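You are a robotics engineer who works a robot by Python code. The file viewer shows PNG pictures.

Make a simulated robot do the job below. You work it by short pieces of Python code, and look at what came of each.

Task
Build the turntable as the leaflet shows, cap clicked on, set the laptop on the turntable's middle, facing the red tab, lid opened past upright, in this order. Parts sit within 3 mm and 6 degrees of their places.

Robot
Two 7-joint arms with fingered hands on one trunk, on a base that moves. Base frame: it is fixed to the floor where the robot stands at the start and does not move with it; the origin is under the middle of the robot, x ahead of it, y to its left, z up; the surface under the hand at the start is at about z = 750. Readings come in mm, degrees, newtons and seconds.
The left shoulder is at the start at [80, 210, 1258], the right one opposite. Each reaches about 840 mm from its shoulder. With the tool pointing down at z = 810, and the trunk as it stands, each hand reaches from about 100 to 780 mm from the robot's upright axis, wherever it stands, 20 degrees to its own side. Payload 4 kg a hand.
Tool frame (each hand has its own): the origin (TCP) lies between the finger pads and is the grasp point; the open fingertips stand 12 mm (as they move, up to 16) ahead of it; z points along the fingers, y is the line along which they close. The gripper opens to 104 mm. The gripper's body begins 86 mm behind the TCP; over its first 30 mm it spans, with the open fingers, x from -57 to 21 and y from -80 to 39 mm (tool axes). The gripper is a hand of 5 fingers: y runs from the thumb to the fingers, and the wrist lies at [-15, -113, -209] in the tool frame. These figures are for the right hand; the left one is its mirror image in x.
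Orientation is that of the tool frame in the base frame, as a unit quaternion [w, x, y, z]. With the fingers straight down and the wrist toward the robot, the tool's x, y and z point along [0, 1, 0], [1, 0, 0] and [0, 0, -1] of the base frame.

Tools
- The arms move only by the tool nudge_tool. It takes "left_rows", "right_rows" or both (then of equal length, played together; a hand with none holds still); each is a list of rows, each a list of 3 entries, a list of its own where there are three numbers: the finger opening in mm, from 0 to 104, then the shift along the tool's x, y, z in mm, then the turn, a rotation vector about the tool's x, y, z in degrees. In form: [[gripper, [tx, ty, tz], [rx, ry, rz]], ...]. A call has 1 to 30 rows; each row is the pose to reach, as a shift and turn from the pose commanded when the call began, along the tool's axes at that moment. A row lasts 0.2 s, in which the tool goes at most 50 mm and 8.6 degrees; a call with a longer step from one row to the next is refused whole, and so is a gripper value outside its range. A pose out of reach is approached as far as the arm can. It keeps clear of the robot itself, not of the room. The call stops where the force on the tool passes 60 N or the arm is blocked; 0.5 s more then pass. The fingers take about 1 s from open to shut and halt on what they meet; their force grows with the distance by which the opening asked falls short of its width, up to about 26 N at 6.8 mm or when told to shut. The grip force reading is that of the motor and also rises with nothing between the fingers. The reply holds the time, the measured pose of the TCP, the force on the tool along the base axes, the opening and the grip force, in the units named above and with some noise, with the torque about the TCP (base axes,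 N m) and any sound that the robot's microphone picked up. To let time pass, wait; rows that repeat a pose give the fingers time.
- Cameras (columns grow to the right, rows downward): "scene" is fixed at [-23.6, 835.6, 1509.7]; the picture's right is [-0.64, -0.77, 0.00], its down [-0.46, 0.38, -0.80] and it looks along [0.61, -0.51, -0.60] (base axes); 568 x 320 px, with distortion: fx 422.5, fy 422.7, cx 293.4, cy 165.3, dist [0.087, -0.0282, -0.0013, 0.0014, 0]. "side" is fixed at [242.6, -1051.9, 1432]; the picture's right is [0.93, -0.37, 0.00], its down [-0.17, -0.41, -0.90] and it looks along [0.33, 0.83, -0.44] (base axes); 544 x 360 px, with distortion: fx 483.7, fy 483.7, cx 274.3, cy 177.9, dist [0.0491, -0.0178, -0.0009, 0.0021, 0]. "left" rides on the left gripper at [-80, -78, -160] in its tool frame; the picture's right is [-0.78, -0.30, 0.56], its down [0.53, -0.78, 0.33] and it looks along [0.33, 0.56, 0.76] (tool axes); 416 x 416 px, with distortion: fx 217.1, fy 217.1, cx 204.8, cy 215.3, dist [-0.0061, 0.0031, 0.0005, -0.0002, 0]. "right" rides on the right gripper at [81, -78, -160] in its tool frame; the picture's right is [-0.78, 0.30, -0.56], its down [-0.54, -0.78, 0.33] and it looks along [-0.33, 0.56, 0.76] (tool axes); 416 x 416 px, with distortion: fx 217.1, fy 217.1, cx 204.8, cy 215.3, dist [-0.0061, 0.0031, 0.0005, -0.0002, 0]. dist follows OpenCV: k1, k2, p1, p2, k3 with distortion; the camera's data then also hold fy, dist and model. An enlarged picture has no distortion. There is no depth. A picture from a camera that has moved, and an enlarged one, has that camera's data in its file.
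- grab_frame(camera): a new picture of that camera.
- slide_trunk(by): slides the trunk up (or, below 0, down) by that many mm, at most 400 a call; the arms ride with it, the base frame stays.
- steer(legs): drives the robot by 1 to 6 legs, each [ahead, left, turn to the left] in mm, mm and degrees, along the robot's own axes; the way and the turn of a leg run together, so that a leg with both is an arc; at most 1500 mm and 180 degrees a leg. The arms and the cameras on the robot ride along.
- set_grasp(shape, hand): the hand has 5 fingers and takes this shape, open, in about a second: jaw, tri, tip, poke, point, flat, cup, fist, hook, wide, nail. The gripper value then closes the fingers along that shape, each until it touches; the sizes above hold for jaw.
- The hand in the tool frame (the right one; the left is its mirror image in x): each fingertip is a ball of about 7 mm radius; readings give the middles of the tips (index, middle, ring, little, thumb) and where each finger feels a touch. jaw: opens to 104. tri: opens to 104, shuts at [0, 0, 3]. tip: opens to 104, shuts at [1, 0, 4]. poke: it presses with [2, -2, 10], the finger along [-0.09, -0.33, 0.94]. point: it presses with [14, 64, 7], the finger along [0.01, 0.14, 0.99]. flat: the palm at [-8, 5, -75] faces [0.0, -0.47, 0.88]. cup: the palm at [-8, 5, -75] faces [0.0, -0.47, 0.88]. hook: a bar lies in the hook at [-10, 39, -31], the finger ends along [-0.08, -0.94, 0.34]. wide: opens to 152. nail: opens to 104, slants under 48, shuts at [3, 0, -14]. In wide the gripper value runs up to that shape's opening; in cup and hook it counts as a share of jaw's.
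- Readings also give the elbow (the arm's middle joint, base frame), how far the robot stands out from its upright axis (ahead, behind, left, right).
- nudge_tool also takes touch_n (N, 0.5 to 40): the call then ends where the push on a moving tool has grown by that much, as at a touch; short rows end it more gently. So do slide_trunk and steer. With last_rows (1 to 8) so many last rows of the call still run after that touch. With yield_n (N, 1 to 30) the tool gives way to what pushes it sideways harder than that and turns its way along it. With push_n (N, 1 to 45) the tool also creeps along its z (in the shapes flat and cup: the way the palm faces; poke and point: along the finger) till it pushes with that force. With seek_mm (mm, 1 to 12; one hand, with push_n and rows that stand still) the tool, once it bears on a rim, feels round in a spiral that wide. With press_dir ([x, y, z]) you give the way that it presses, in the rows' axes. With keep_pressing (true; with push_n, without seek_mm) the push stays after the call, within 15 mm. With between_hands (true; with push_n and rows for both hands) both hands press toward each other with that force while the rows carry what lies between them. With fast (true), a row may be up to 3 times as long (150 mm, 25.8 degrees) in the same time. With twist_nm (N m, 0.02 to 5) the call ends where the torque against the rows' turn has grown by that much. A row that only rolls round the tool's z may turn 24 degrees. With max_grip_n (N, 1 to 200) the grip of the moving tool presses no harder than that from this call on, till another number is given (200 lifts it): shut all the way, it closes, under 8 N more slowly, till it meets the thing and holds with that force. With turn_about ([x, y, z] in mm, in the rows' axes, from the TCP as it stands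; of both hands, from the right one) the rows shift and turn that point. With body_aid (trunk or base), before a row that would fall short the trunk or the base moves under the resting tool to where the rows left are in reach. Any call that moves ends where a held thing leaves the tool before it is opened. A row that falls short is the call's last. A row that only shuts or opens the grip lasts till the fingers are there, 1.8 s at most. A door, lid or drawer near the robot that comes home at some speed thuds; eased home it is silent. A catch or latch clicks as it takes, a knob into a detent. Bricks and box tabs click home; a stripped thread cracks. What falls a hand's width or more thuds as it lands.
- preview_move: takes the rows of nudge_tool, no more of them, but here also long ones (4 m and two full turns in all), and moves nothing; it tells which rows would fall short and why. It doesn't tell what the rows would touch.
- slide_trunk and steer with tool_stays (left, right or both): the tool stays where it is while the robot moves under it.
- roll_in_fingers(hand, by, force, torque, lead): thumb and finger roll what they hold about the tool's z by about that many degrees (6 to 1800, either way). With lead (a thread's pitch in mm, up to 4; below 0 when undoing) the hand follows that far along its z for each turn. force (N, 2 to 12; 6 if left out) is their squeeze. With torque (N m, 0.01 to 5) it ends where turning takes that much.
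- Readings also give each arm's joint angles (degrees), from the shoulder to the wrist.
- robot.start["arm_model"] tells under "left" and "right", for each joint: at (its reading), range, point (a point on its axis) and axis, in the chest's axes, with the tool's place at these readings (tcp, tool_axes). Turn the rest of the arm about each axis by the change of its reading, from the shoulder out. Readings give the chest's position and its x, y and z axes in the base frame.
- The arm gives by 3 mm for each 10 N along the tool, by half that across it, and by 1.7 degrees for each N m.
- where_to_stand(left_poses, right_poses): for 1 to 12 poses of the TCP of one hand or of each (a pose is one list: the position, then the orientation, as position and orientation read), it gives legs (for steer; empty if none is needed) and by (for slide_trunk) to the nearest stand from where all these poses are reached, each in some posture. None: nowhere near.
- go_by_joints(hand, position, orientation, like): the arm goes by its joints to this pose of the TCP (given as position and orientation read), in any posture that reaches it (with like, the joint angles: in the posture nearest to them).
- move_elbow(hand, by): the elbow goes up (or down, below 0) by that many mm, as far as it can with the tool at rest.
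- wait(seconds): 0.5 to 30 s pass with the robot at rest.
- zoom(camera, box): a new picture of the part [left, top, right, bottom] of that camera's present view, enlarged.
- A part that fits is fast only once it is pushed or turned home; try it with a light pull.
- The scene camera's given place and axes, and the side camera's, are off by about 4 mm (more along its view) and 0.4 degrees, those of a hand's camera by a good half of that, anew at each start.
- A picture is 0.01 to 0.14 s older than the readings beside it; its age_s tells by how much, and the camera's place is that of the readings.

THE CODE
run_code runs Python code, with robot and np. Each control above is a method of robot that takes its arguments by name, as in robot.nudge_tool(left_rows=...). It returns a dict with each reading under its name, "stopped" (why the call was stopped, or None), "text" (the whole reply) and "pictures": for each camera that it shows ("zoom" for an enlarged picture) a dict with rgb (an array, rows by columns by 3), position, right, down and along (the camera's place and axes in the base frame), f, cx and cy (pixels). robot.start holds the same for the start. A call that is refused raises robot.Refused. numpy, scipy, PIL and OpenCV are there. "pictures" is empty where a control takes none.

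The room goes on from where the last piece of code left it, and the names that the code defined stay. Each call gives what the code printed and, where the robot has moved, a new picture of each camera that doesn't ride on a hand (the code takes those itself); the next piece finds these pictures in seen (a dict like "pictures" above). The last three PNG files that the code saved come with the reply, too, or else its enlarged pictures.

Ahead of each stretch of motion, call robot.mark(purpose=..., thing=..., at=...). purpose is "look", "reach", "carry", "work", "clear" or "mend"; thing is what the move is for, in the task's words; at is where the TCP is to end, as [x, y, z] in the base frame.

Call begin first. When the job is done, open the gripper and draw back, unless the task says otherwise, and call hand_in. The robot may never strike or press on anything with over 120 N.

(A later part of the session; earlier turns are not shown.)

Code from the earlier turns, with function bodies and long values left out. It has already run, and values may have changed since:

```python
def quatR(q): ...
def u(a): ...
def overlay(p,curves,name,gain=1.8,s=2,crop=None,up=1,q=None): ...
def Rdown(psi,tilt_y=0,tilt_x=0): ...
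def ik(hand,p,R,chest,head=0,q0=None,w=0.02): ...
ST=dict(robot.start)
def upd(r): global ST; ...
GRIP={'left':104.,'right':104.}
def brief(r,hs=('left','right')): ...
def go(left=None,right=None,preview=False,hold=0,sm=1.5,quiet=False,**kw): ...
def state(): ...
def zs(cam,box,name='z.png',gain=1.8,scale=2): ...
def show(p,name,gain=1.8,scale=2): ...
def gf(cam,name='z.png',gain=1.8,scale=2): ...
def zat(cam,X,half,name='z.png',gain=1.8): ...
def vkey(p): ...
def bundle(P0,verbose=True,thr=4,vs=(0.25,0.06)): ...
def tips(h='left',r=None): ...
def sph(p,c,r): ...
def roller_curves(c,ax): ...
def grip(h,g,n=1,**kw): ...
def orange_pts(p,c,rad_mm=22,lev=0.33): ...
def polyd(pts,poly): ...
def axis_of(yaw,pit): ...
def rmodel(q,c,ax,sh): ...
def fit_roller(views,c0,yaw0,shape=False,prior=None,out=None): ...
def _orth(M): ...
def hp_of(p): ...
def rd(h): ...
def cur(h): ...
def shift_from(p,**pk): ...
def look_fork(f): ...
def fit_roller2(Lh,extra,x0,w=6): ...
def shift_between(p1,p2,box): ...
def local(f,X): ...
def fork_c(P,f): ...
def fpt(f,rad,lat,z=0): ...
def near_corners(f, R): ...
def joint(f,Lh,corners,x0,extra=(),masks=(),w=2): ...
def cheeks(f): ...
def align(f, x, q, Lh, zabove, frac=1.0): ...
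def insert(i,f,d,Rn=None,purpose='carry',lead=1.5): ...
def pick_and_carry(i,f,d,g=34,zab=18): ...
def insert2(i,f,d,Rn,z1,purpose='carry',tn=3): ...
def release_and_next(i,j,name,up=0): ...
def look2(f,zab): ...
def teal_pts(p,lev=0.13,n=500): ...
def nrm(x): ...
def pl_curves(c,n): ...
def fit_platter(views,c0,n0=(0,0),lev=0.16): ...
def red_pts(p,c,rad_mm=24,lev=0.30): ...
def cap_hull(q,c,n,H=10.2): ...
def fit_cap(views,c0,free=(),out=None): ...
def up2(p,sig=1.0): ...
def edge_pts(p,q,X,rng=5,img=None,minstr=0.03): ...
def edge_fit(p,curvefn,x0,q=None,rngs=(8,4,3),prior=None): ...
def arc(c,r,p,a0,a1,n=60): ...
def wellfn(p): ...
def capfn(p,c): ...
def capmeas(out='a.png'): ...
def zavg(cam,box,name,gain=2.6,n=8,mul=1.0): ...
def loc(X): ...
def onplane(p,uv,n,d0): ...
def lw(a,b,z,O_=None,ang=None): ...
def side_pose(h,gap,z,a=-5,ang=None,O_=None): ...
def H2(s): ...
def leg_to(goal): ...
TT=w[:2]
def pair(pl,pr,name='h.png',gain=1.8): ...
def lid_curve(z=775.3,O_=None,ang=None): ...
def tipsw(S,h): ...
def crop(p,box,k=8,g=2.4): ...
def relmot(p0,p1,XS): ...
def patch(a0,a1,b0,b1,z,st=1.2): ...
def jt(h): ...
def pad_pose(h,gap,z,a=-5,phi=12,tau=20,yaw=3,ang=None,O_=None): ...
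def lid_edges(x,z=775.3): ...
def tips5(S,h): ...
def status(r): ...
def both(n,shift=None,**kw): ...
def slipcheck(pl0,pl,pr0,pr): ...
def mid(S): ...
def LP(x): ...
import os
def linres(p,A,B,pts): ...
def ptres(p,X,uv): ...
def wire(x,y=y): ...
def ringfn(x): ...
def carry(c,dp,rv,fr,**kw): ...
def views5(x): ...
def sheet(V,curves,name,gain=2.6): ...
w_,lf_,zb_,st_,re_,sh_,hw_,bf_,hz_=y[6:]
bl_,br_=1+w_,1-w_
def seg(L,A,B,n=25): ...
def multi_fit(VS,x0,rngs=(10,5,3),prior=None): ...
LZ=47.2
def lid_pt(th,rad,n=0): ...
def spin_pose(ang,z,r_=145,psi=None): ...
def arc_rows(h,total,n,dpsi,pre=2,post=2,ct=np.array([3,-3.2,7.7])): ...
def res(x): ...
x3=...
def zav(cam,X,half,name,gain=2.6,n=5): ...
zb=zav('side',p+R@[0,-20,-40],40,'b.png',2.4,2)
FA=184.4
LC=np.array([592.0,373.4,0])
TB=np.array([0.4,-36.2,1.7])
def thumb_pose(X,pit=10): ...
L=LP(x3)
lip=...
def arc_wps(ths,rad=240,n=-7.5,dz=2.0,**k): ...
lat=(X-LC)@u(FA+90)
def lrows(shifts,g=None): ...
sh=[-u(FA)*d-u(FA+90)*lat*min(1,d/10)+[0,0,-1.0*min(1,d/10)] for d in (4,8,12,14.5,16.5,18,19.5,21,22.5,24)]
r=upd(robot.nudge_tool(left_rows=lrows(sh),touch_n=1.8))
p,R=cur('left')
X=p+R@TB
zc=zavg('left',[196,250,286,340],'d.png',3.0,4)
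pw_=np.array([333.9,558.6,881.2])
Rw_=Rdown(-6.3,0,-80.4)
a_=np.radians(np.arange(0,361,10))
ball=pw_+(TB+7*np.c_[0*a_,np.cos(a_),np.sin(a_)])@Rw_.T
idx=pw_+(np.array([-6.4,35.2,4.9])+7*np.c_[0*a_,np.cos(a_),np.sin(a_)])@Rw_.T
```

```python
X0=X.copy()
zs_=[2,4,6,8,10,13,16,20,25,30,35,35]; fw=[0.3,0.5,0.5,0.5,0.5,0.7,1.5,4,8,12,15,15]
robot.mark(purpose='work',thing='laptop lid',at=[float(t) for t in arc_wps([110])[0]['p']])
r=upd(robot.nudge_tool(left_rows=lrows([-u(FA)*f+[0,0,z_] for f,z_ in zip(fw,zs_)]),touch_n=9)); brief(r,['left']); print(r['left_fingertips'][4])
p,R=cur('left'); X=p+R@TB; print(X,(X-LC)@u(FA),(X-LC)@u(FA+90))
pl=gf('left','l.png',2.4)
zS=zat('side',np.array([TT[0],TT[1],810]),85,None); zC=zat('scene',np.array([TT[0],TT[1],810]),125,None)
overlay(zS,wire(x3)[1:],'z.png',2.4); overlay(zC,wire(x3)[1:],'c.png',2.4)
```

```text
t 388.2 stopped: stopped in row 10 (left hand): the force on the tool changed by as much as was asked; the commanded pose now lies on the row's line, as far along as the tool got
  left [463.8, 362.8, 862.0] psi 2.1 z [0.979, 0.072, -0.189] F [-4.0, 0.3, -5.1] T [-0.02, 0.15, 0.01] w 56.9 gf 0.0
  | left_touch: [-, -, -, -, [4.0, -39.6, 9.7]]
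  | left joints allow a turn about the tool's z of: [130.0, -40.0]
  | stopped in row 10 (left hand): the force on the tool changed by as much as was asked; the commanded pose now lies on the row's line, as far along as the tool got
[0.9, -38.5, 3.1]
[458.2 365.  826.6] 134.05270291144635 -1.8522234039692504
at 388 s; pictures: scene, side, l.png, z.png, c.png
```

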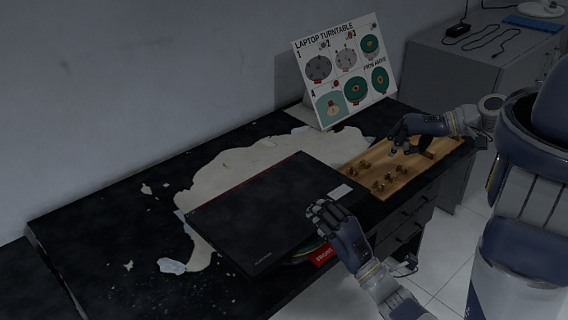

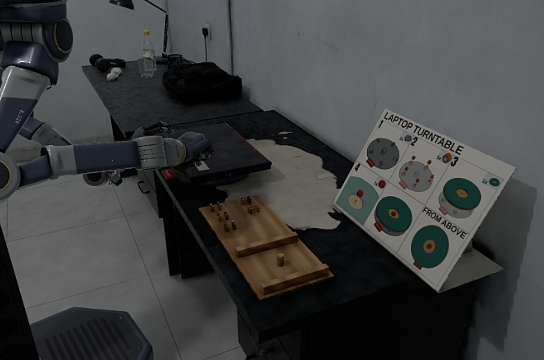

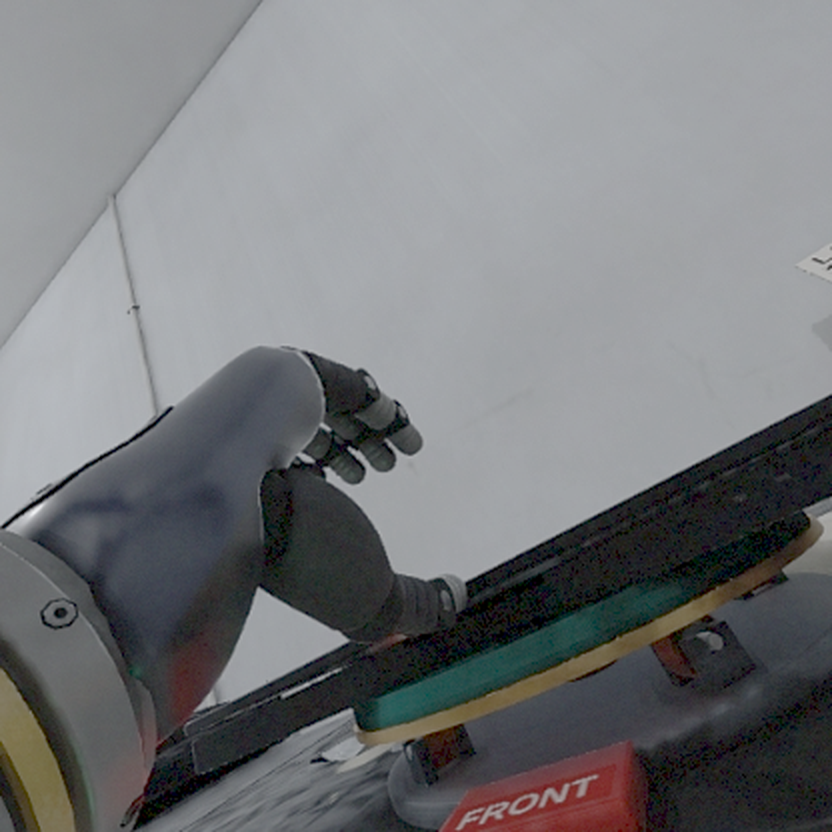

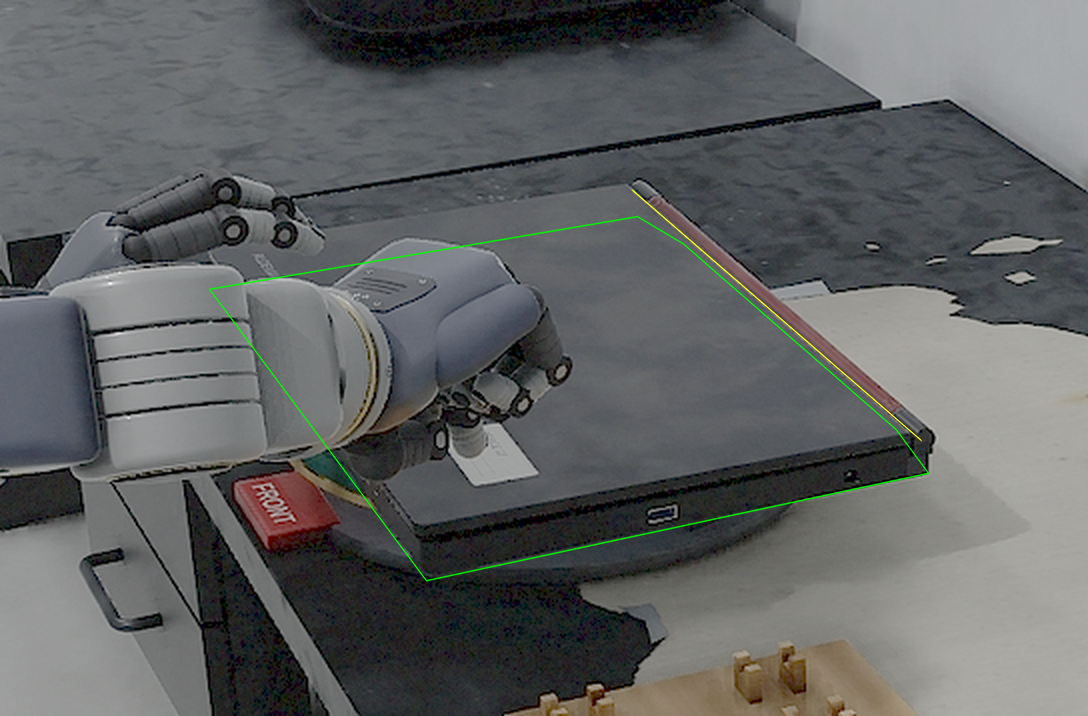

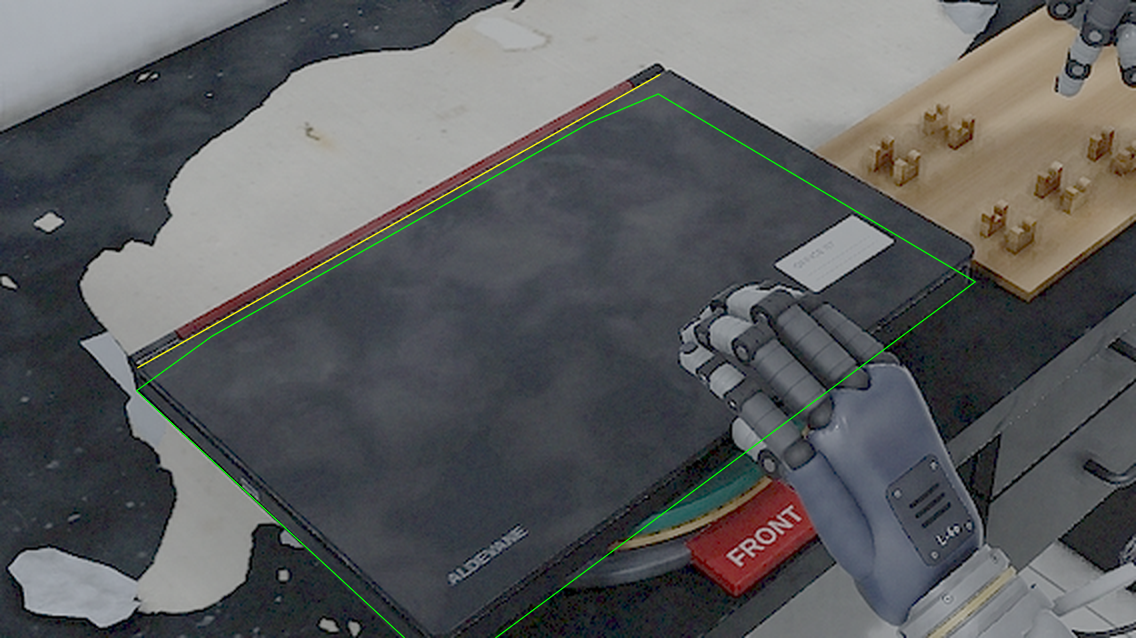

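```python
zc=zavg('left',[186,250,296,360],'d.png',3.0,6)
za=zav('side',LP(x3)(110,190,765),20,'a.png',3.0,4)
zb2=zav('scene',LP(x3)(120,-40,765),30,'b.png',3.0,4)
overlay(za,wire(x3),'a.png',3.0)
```

```text
at 388 s; pictures: d.png, b.png, a.png
```

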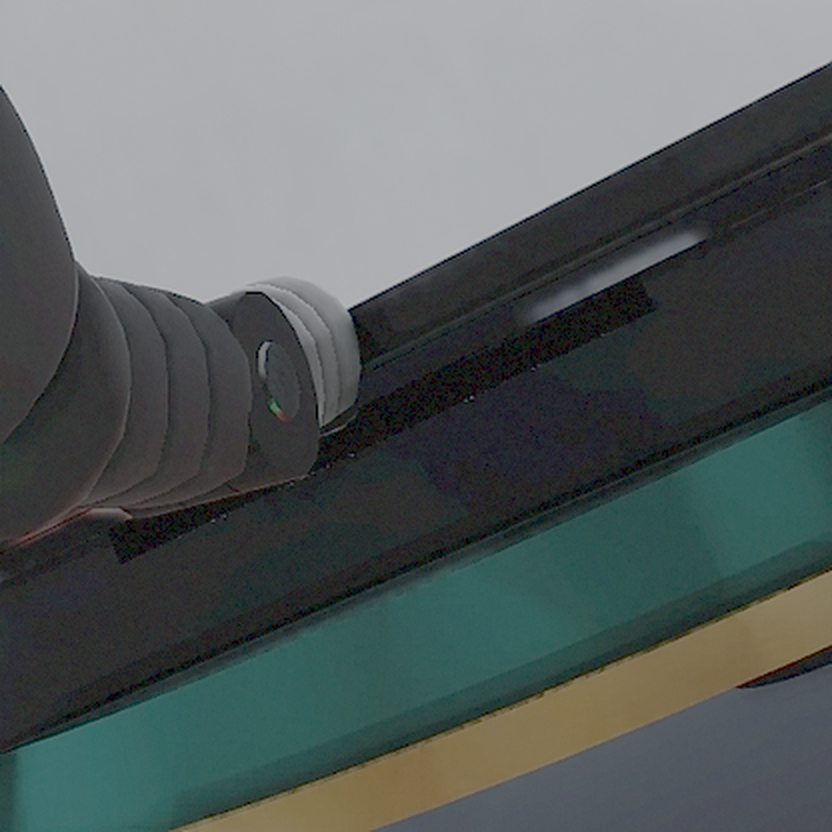

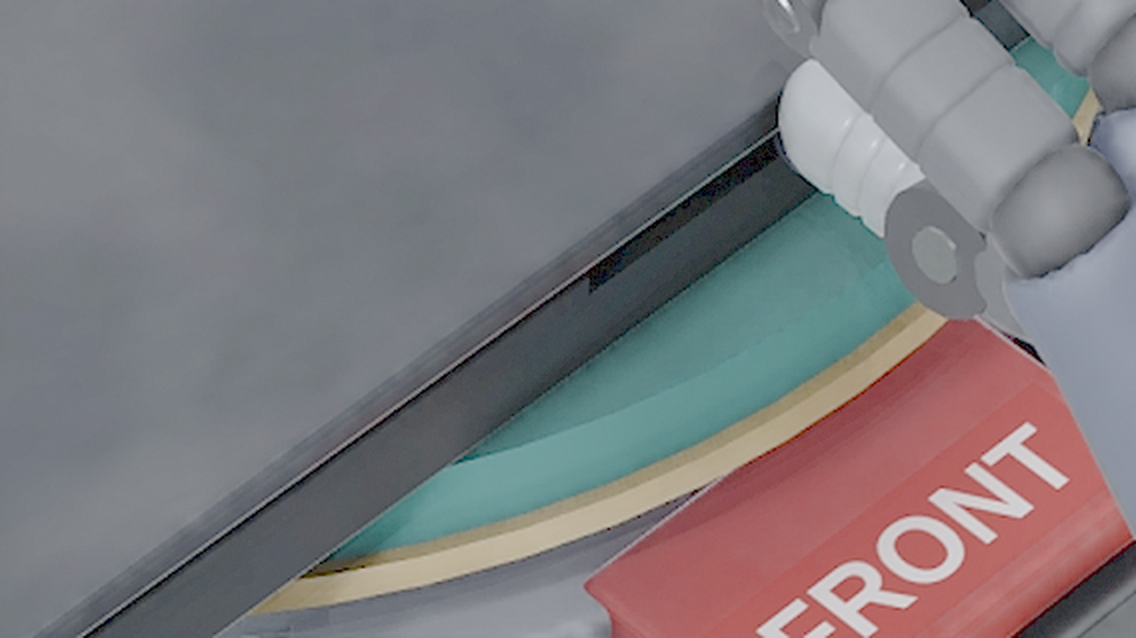

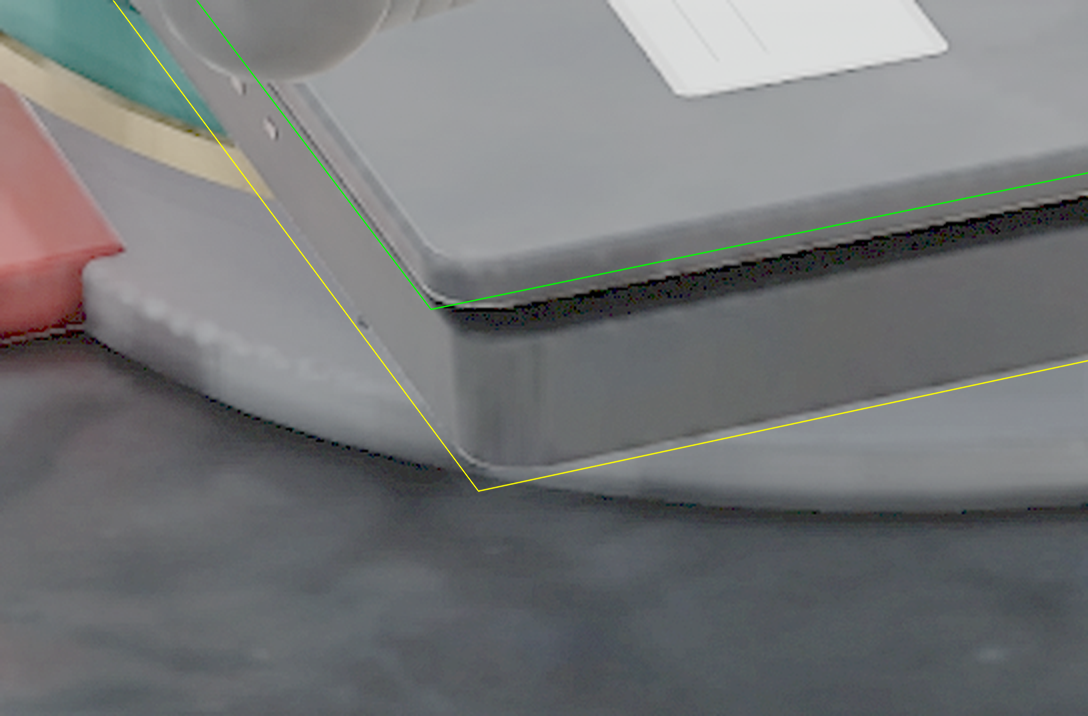

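```python
R=rd('left')[1]; pdn=[float(t) for t in R.T@(-u(FA))]
zs_=[0,1,3,5.5,8.5,12,16,20,24,27,28,28]
r=upd(robot.nudge_tool(left_rows=lrows([[0,0,z_] for z_ in zs_]),push_n=5.5,press_dir=pdn)); brief(r,['left']); print(r['left_fingertips'][4])
p,R=cur('left'); X=p+R@np.array(r['left_fingertips'][4]); print(X,(X-LC)@u(FA),(X-LC)@u(FA+90))
zc=zavg('left',[176,240,306,370],'d.png',3.0,4)
zS=zat('side',np.array([TT[0],TT[1],810]),85,None); zC=zat('scene',np.array([TT[0],TT[1],810]),125,None)
overlay(zS,wire(x3)[1:],'z.png',2.4); overlay(zC,wire(x3)[1:],'c.png',2.4)
```

```text
t 391.0 stopped: None
  left [464.5, 363.7, 891.9] psi 3.0 z [0.981, 0.072, -0.18] F [-3.3, -0.1, -5.1] T [-0.06, 0.14, 0.06] w 55.3 gf 0.1
  | left_touch: [-, -, -, -, [3.7, -38.5, 11.5]]
  | left joints allow a turn about the tool's z of: [130.0, -60.0]
[0.0, -36.2, 2.9]
[461.5 365.4 855.7] 130.70218082089744 -2.0558685962549736
at 391 s; pictures: scene, side, d.png, z.png, c.png
```

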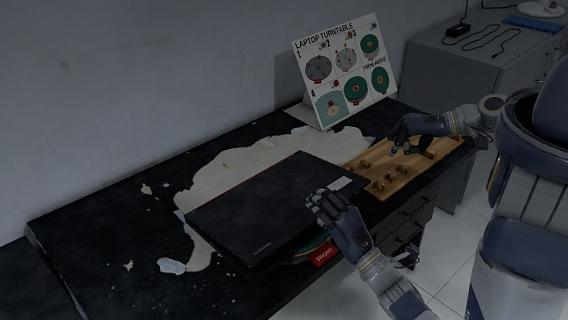

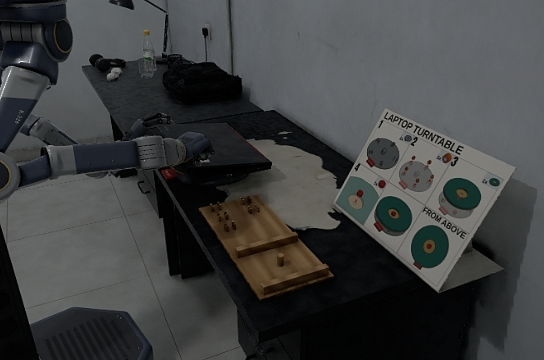

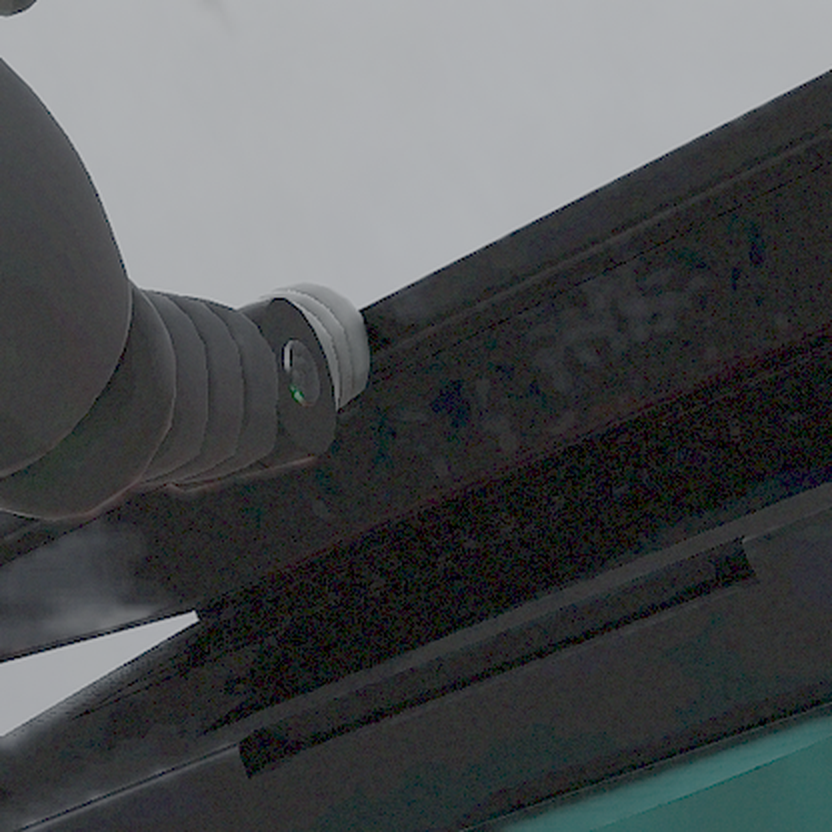

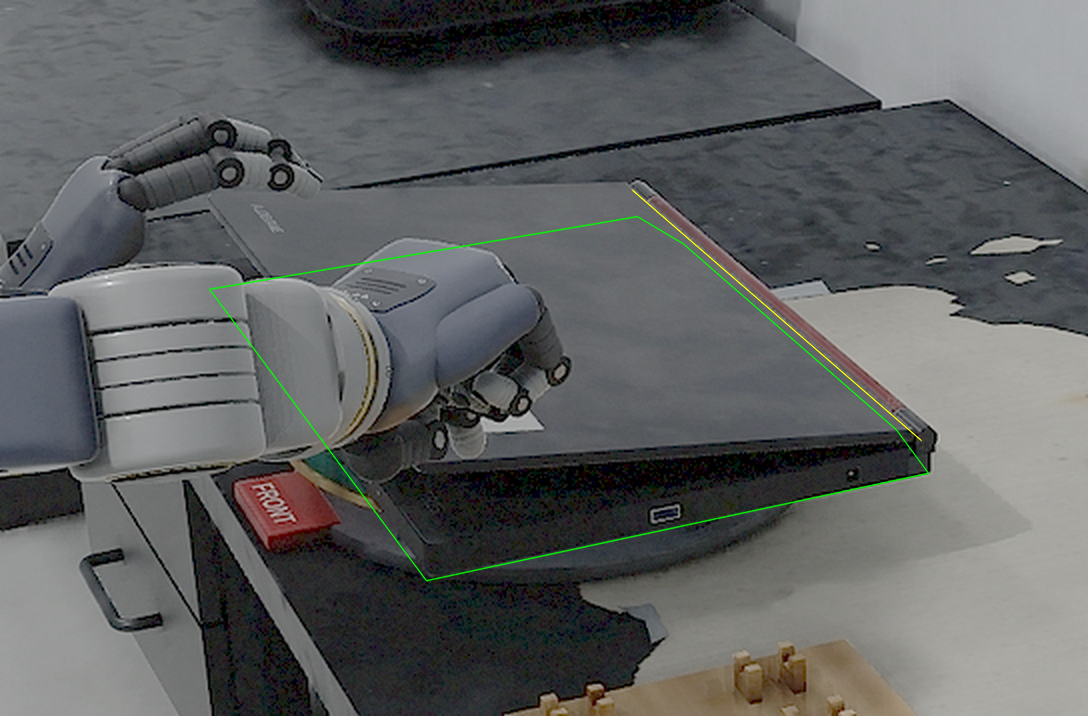

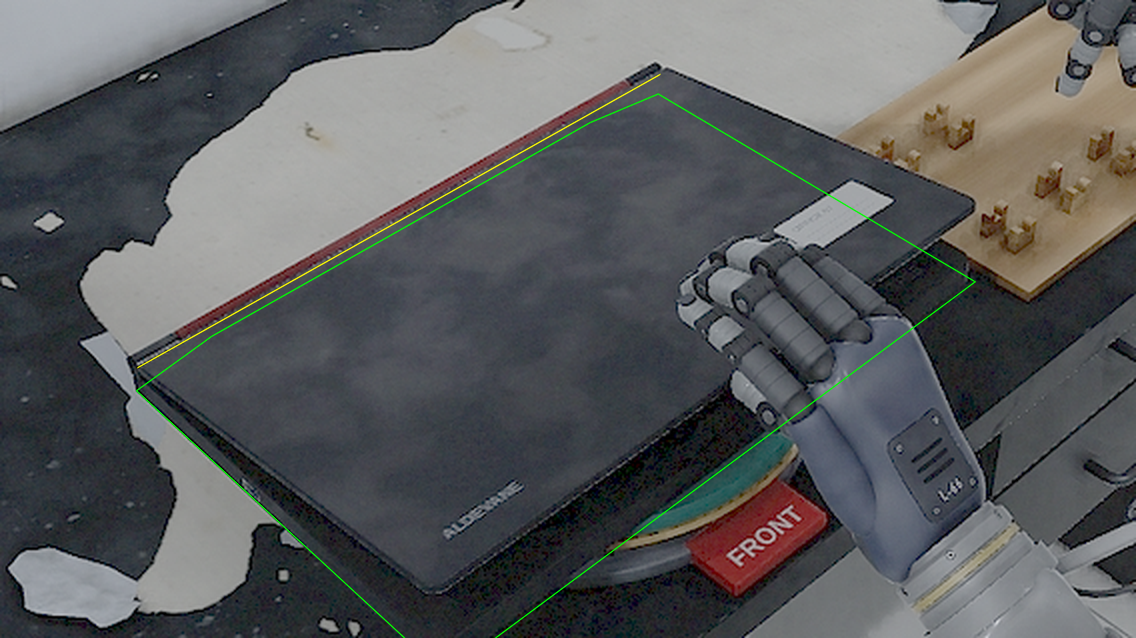

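```python
r=upd(robot.nudge_tool(left_rows=lrows([[0,0,z_] for z_ in (-1.5,-3,-4.5,-6,-6,-6,-6)]))); brief(r,['left']); print(r['left_fingertips'][4])
zS2=zat('side',np.array([TT[0],TT[1],810]),85,None); print(shift_between(zS,zS2,(190,190,330,240)),shift_between(zS,zS2,(420,440,560,490)))
zc=zavg('left',[176,240,306,370],'d.png',3.0,4)
```

```text
t 393.0 stopped: None
  left [465.6, 362.8, 889.2] psi 4.1 z [0.982, 0.073, -0.175] F [-4.0, -0.4, 1.1] T [-0.02, 0.12, 0.01] w 54.0 gf 0.0
  | left_mean force: [-4.6, 0.24, -1.03]
  | left_touch: [-, -, -, -, [1.1, -33.7, 10.5]]
  | right_mean force: [0.01, -0.27, -0.03]
  | left joints allow a turn about the tool's z of: [130.0, -50.0]
[-0.5, -33.3, 2.7]
([3.8499999046325684, 5.510000228881836], 0.84) ([-0.7699999809265137, 0.14000000059604645], 1.0)
at 393 s; pictures: scene, side, d.png
```

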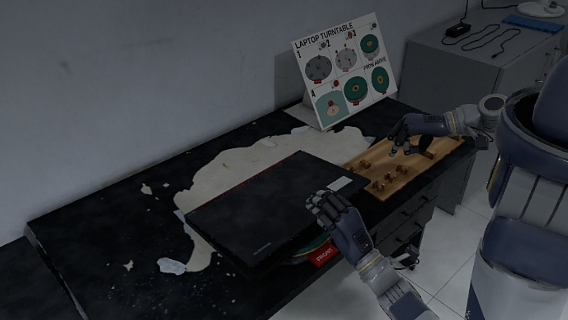

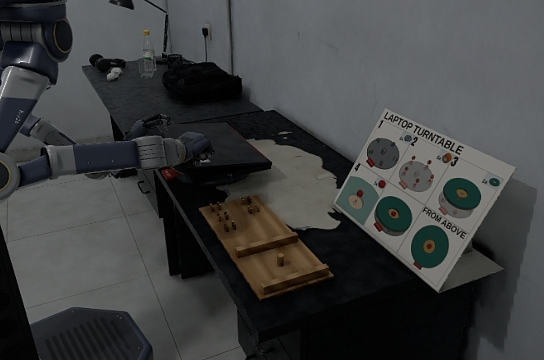

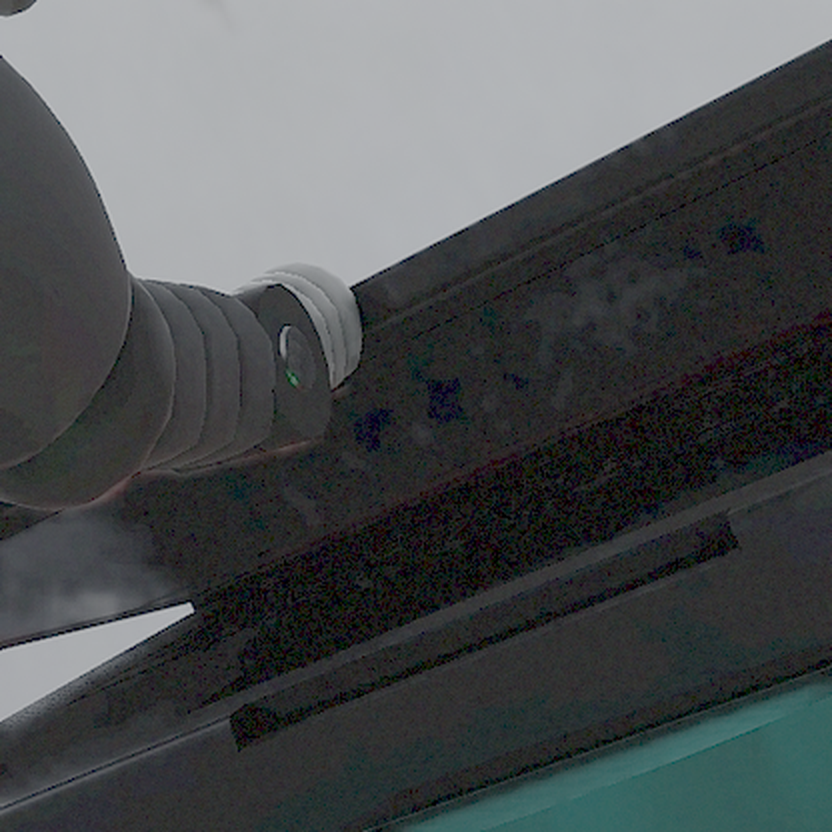

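```python
r=upd(robot.wait(seconds=1.5)); brief(r,['left']); print(r['left_fingertips'][4])
F=np.array(r['left_mean force']); th=np.radians(7.8); nrm_=-u(FA)*np.sin(th)+np.array([0,0,np.cos(th)]); print('opening force on lid',-F@nrm_)
```

```text
t 394.5 stopped: None
  left [466.2, 363.8, 887.7] psi 4.1 z [0.982, 0.073, -0.171] F [-2.6, 0.5, 0.1] T [-0.02, 0.07, -0.01] w 56.1 gf 0.2
  | left_mean force: [-3.2, -0.17, 0.69]
  | left_touch: [-, -, -, -, [0.6, -37.0, 9.5]]
  | right_mean force: [-0.21, -0.15, 0.0]
[0.2, -37.1, 3.2]
opening force on lid -0.24883610351593372
at 394 s; pictures: scene, side
```

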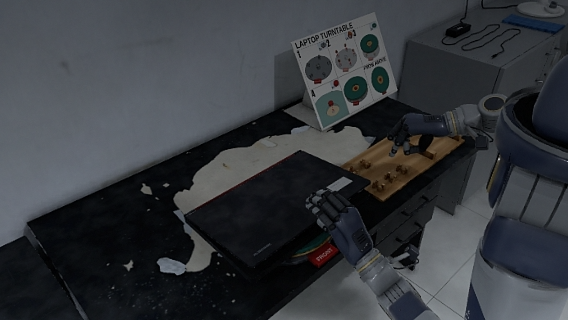

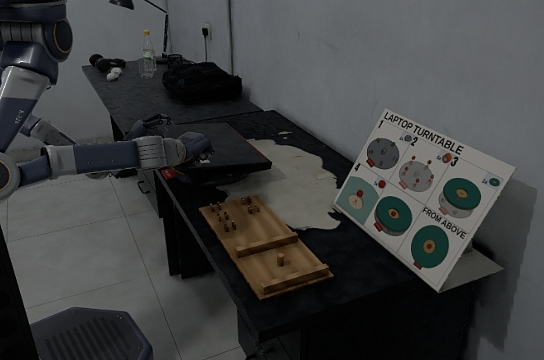

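```python
zS3=zat('side',np.array([TT[0],TT[1],810]),85,None); d_=shift_between(zS2,zS3,(420,440,560,490)); print(d_)
p,R=cur('left'); X=p+R@TB; print(X,(X-LC)@u(FA),(X-LC)@u(FA+90))
if abs(d_[0][1])<2:
    f=-u(FA); lat=-u(FA+90)*((X-LC)@u(FA+90))*0.5
    sh=[-f*4,-f*8,-f*9+[0,0,-6],-f*8+[0,0,-13]+lat,-f*3+[0,0,-15]+lat,f*4+[0,0,-15]+lat,f*11+[0,0,-15]+lat,f*15+[0,0,-14]+lat]
    r=upd(robot.nudge_tool(left_rows=lrows(sh),touch_n=6)); brief(r,['left'])
    p,R=cur('left'); X=p+R@TB; print(X,(X-LC)@u(FA),(X-LC)@u(FA+90))
zc=zavg('left',[176,240,306,370],'d.png',3.0,4)
zS=zat('side',np.array([TT[0],TT[1],810]),85,None); print(shift_between(zS3,zS,(420,440,560,490)),shift_between(zS3,zS,(630,495,700,535)))
zC=zat('scene',np.array([TT[0],TT[1],810]),125,None); overlay(zC,wire(x3)[1:],'c.png',2.4)
```

```text
([0.5299999713897705, 3.109999895095825], 0.97)
[460.9 364.2 853.9] 131.45898251511736 -0.8442695605199113
([0.029999999329447746, 0.019999999552965164], 1.0) ([0.009999999776482582, 0.029999999329447746], 1.0)
at 394 s; pictures: d.png, c.png
```

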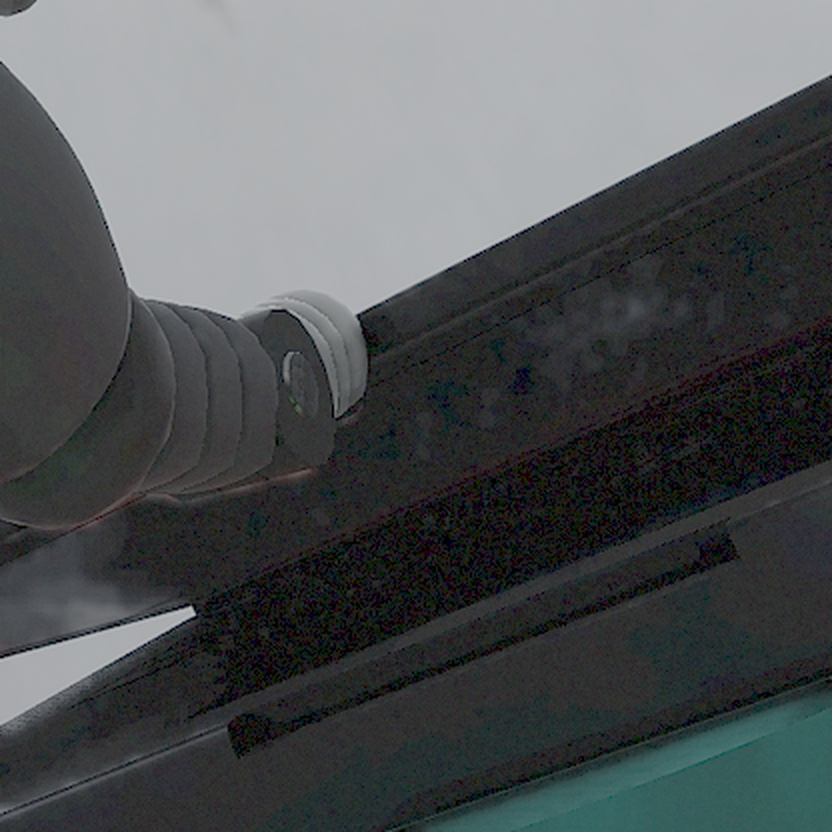

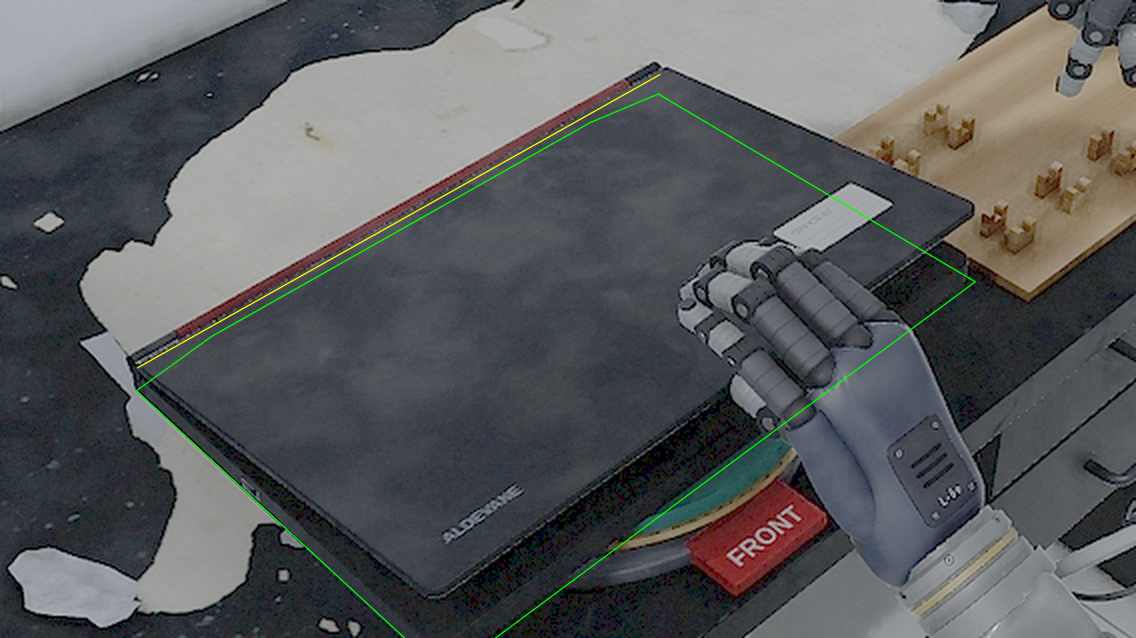

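```python
f=-u(FA)
sh=[-f*4+[0,0,0.8],-f*8+[0,0,0.8],-f*9+[0,0,-7],-f*8+[0,0,-15],-f*3+[0,0,-17],f*4+[0,0,-17],f*11+[0,0,-17],f*15+[0,0,-16]]
r=upd(robot.nudge_tool(left_rows=lrows(sh),touch_n=6)); brief(r,['left'])
p,R=cur('left'); X=p+R@TB; print(X,(X-LC)@u(FA),(X-LC)@u(FA+90))
zc=zavg('left',[176,240,306,370],'d.png',3.0,4)
zS=zat('side',np.array([TT[0],TT[1],810]),85,None); print(shift_between(zS3,zS,(420,440,560,490)),shift_between(zS3,zS,(630,495,700,535)))
zC=zat('scene',np.array([TT[0],TT[1],810]),125,None); overlay(zC,wire(x3)[1:],'c.png',2.4)
```

```text
t 396.9 stopped: None
  left [481.5, 365.4, 872.1] psi 3.6 z [0.982, 0.068, -0.174] F [-0.6, -0.5, 0.5] T [-0.01, -0.05, -0.01] w 55.5 gf 0.1
  | left joints allow a turn about the tool's z of: [130.0, -40.0]
[477.3 365.6 834.7] 114.98953519179062 -0.9910872765734395
([1.309999942779541, 0.8600000143051147], 1.0) ([0.3799999952316284, -0.07000000029802322], 0.99)
at 397 s; pictures: scene, side, d.png, c.png
```

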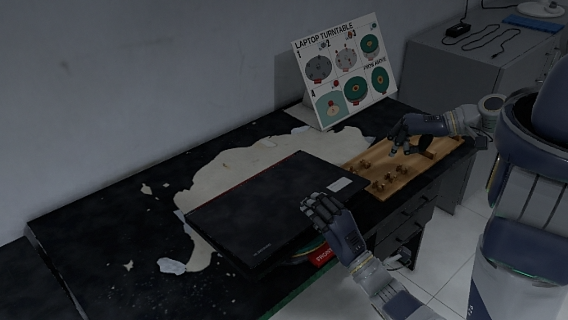

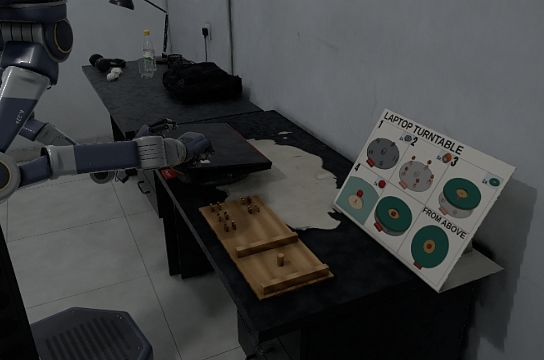

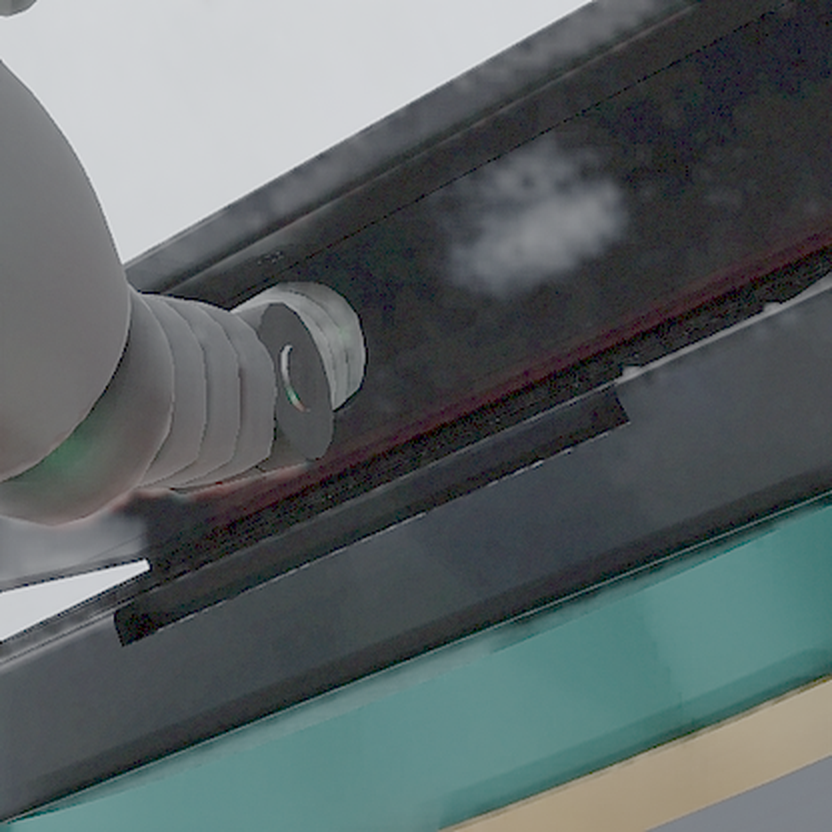

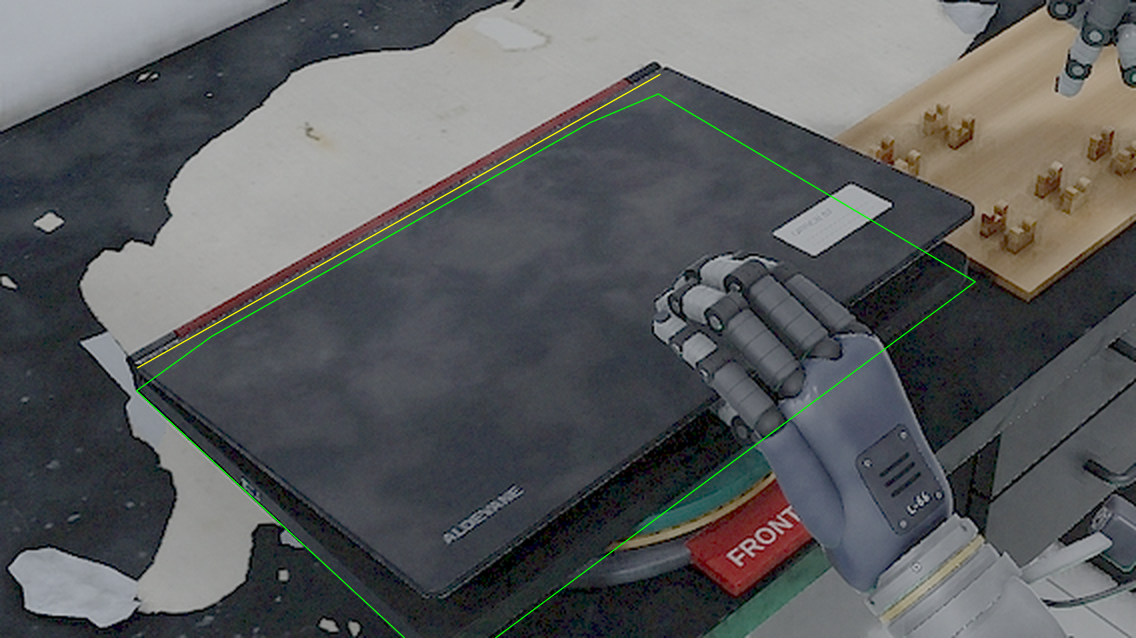

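```python
HG=LC-u(FA)*123.0+[0,0,770.1+LZ]
TB=np.array([0.4,-36.5,4.2])
ths=[9,13,18,25,33,42,51,60,69,77,85,92,97,100]
wps=arc_wps(ths,rad=238,n=-8,dz=2.3,v=20)
for w,v in zip(wps,[7,11,15,20,22,22,22,22,22,22,20,17,12,8]): w['v']=v
p,R=cur('left'); print(p,[w['p'].round().tolist() for w in wps[:3]],ST['left_joint angles'])
q=ST['left_joint angles']
for w in wps[::2]:
    q,e,el=ik('left',w['p'],w['R'],np.array(ST['chest position']),ST['robot x, y, heading'][2],q0=q); print(np.round(q).tolist(),round(e,1),el.round())
r=go(left=wps,preview=True,sm=1.0)
```

```text
[481.8 365.6 870.7] [[481.0, 364.0, 886.0], [484.0, 365.0, 902.0], [489.0, 365.0, 922.0]] [-85.0, -7.7, 36.2, 58.8, -142.4, -72.0, 151.8]
[-85.0, -9.0, 35.0, 62.0, -140.0, -71.0, 149.0] 0.0 [ 37. 498. 966.]
[-84.0, -12.0, 34.0, 72.0, -137.0, -65.0, 145.0] 0.0 [ 31. 511. 969.]
[-82.0, -12.0, 37.0, 83.0, -135.0, -53.0, 139.0] 0.0 [ 29. 506. 969.]
[-76.0, -2.0, 44.0, 92.0, -136.0, -30.0, 133.0] 0.0 [ 46. 457. 960.]
[-61.0, 15.0, 42.0, 89.0, -143.0, -10.0, 131.0] 0.0 [104. 388. 966.]
[-50.0, 29.0, 38.0, 79.0, -146.0, -2.0, 128.0] 0.0 [171. 357. 990.]
[-42.0, 38.0, 33.0, 67.0, -147.0, -0.0, 127.0] 0.0 [ 219.  354. 1014.]
26 rows
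every row is in reach
left fingertips at the last pose, as now bent (base frame): [[782.0, 380.0, 1119.0], [781.0, 397.0, 1119.0], [776.0, 412.0, 1122.0], [766.0, 427.0, 1129.0], [748.0, 383.0, 1056.0]]
at 397 s; pictures: scene, side
```

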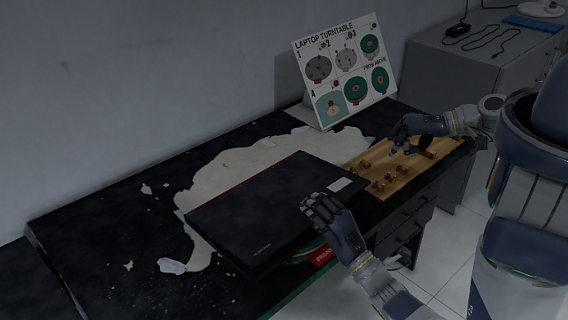

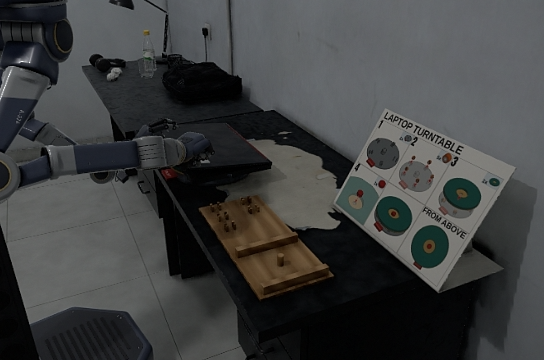

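```python
r=go(left=wps,sm=1.0); print(r['left_fingertips'][4])
p,R=cur('left'); X=p+R@TB; print(X,(X-LC)@u(FA),(X-LC)@u(FA+90))
zS=zat('side',np.array([640,372,900]),110,None); zC=zat('scene',np.array([640,372,900]),150,None)
def lid_wire(x,th):
    L=LP(x); t=np.radians(th); n=np.linspace(0,1,20)
    def Q(rad,b,nn): return L(-127.5+rad*np.cos(t)-nn*np.sin(t),b,770.1+rad*np.sin(t)+nn*np.cos(t))
    out=[]
    for nn in(-0.6,5.2):
        pts=[(9.7,br_),(250.9,br_),(250.9,bl_),(9.7,bl_)]
        out.append(np.concatenate([Q(a0+(a1-a0)*n,b0+(b1-b0)*n,nn) for (a0,b0),(a1,b1) in zip(pts,pts[1:]+pts[:1])]))
    return out
overlay(zS,wire(x3)[1:2]+lid_wire(x3,100)[:1],'z.png',2.4); overlay(zC,wire(x3)[1:2]+lid_wire(x3,100)[:1],'c.png',2.4); pl=gf('left','l.png',2.2)
```

```text
t 402.3 stopped: None
  left [760.7, 382.9, 1088.8] psi 3.5 z [0.882, 0.068, -0.467] F [-2.3, -0.2, 0.3] T [0.0, 0.08, -0.03] w 54.4 gf 0.1
  | left_touch: [-, -, -, -, [-0.5, -35.9, 11.0]]
  | left joints allow a turn about the tool's z of: [330.0, -160.0]
[-0.3, -34.1, 2.5]
[ 747.5  384.6 1054.5] -155.89687734507982 0.7405659085269484
at 402 s; pictures: scene, side, z.png, c.png, l.png
```

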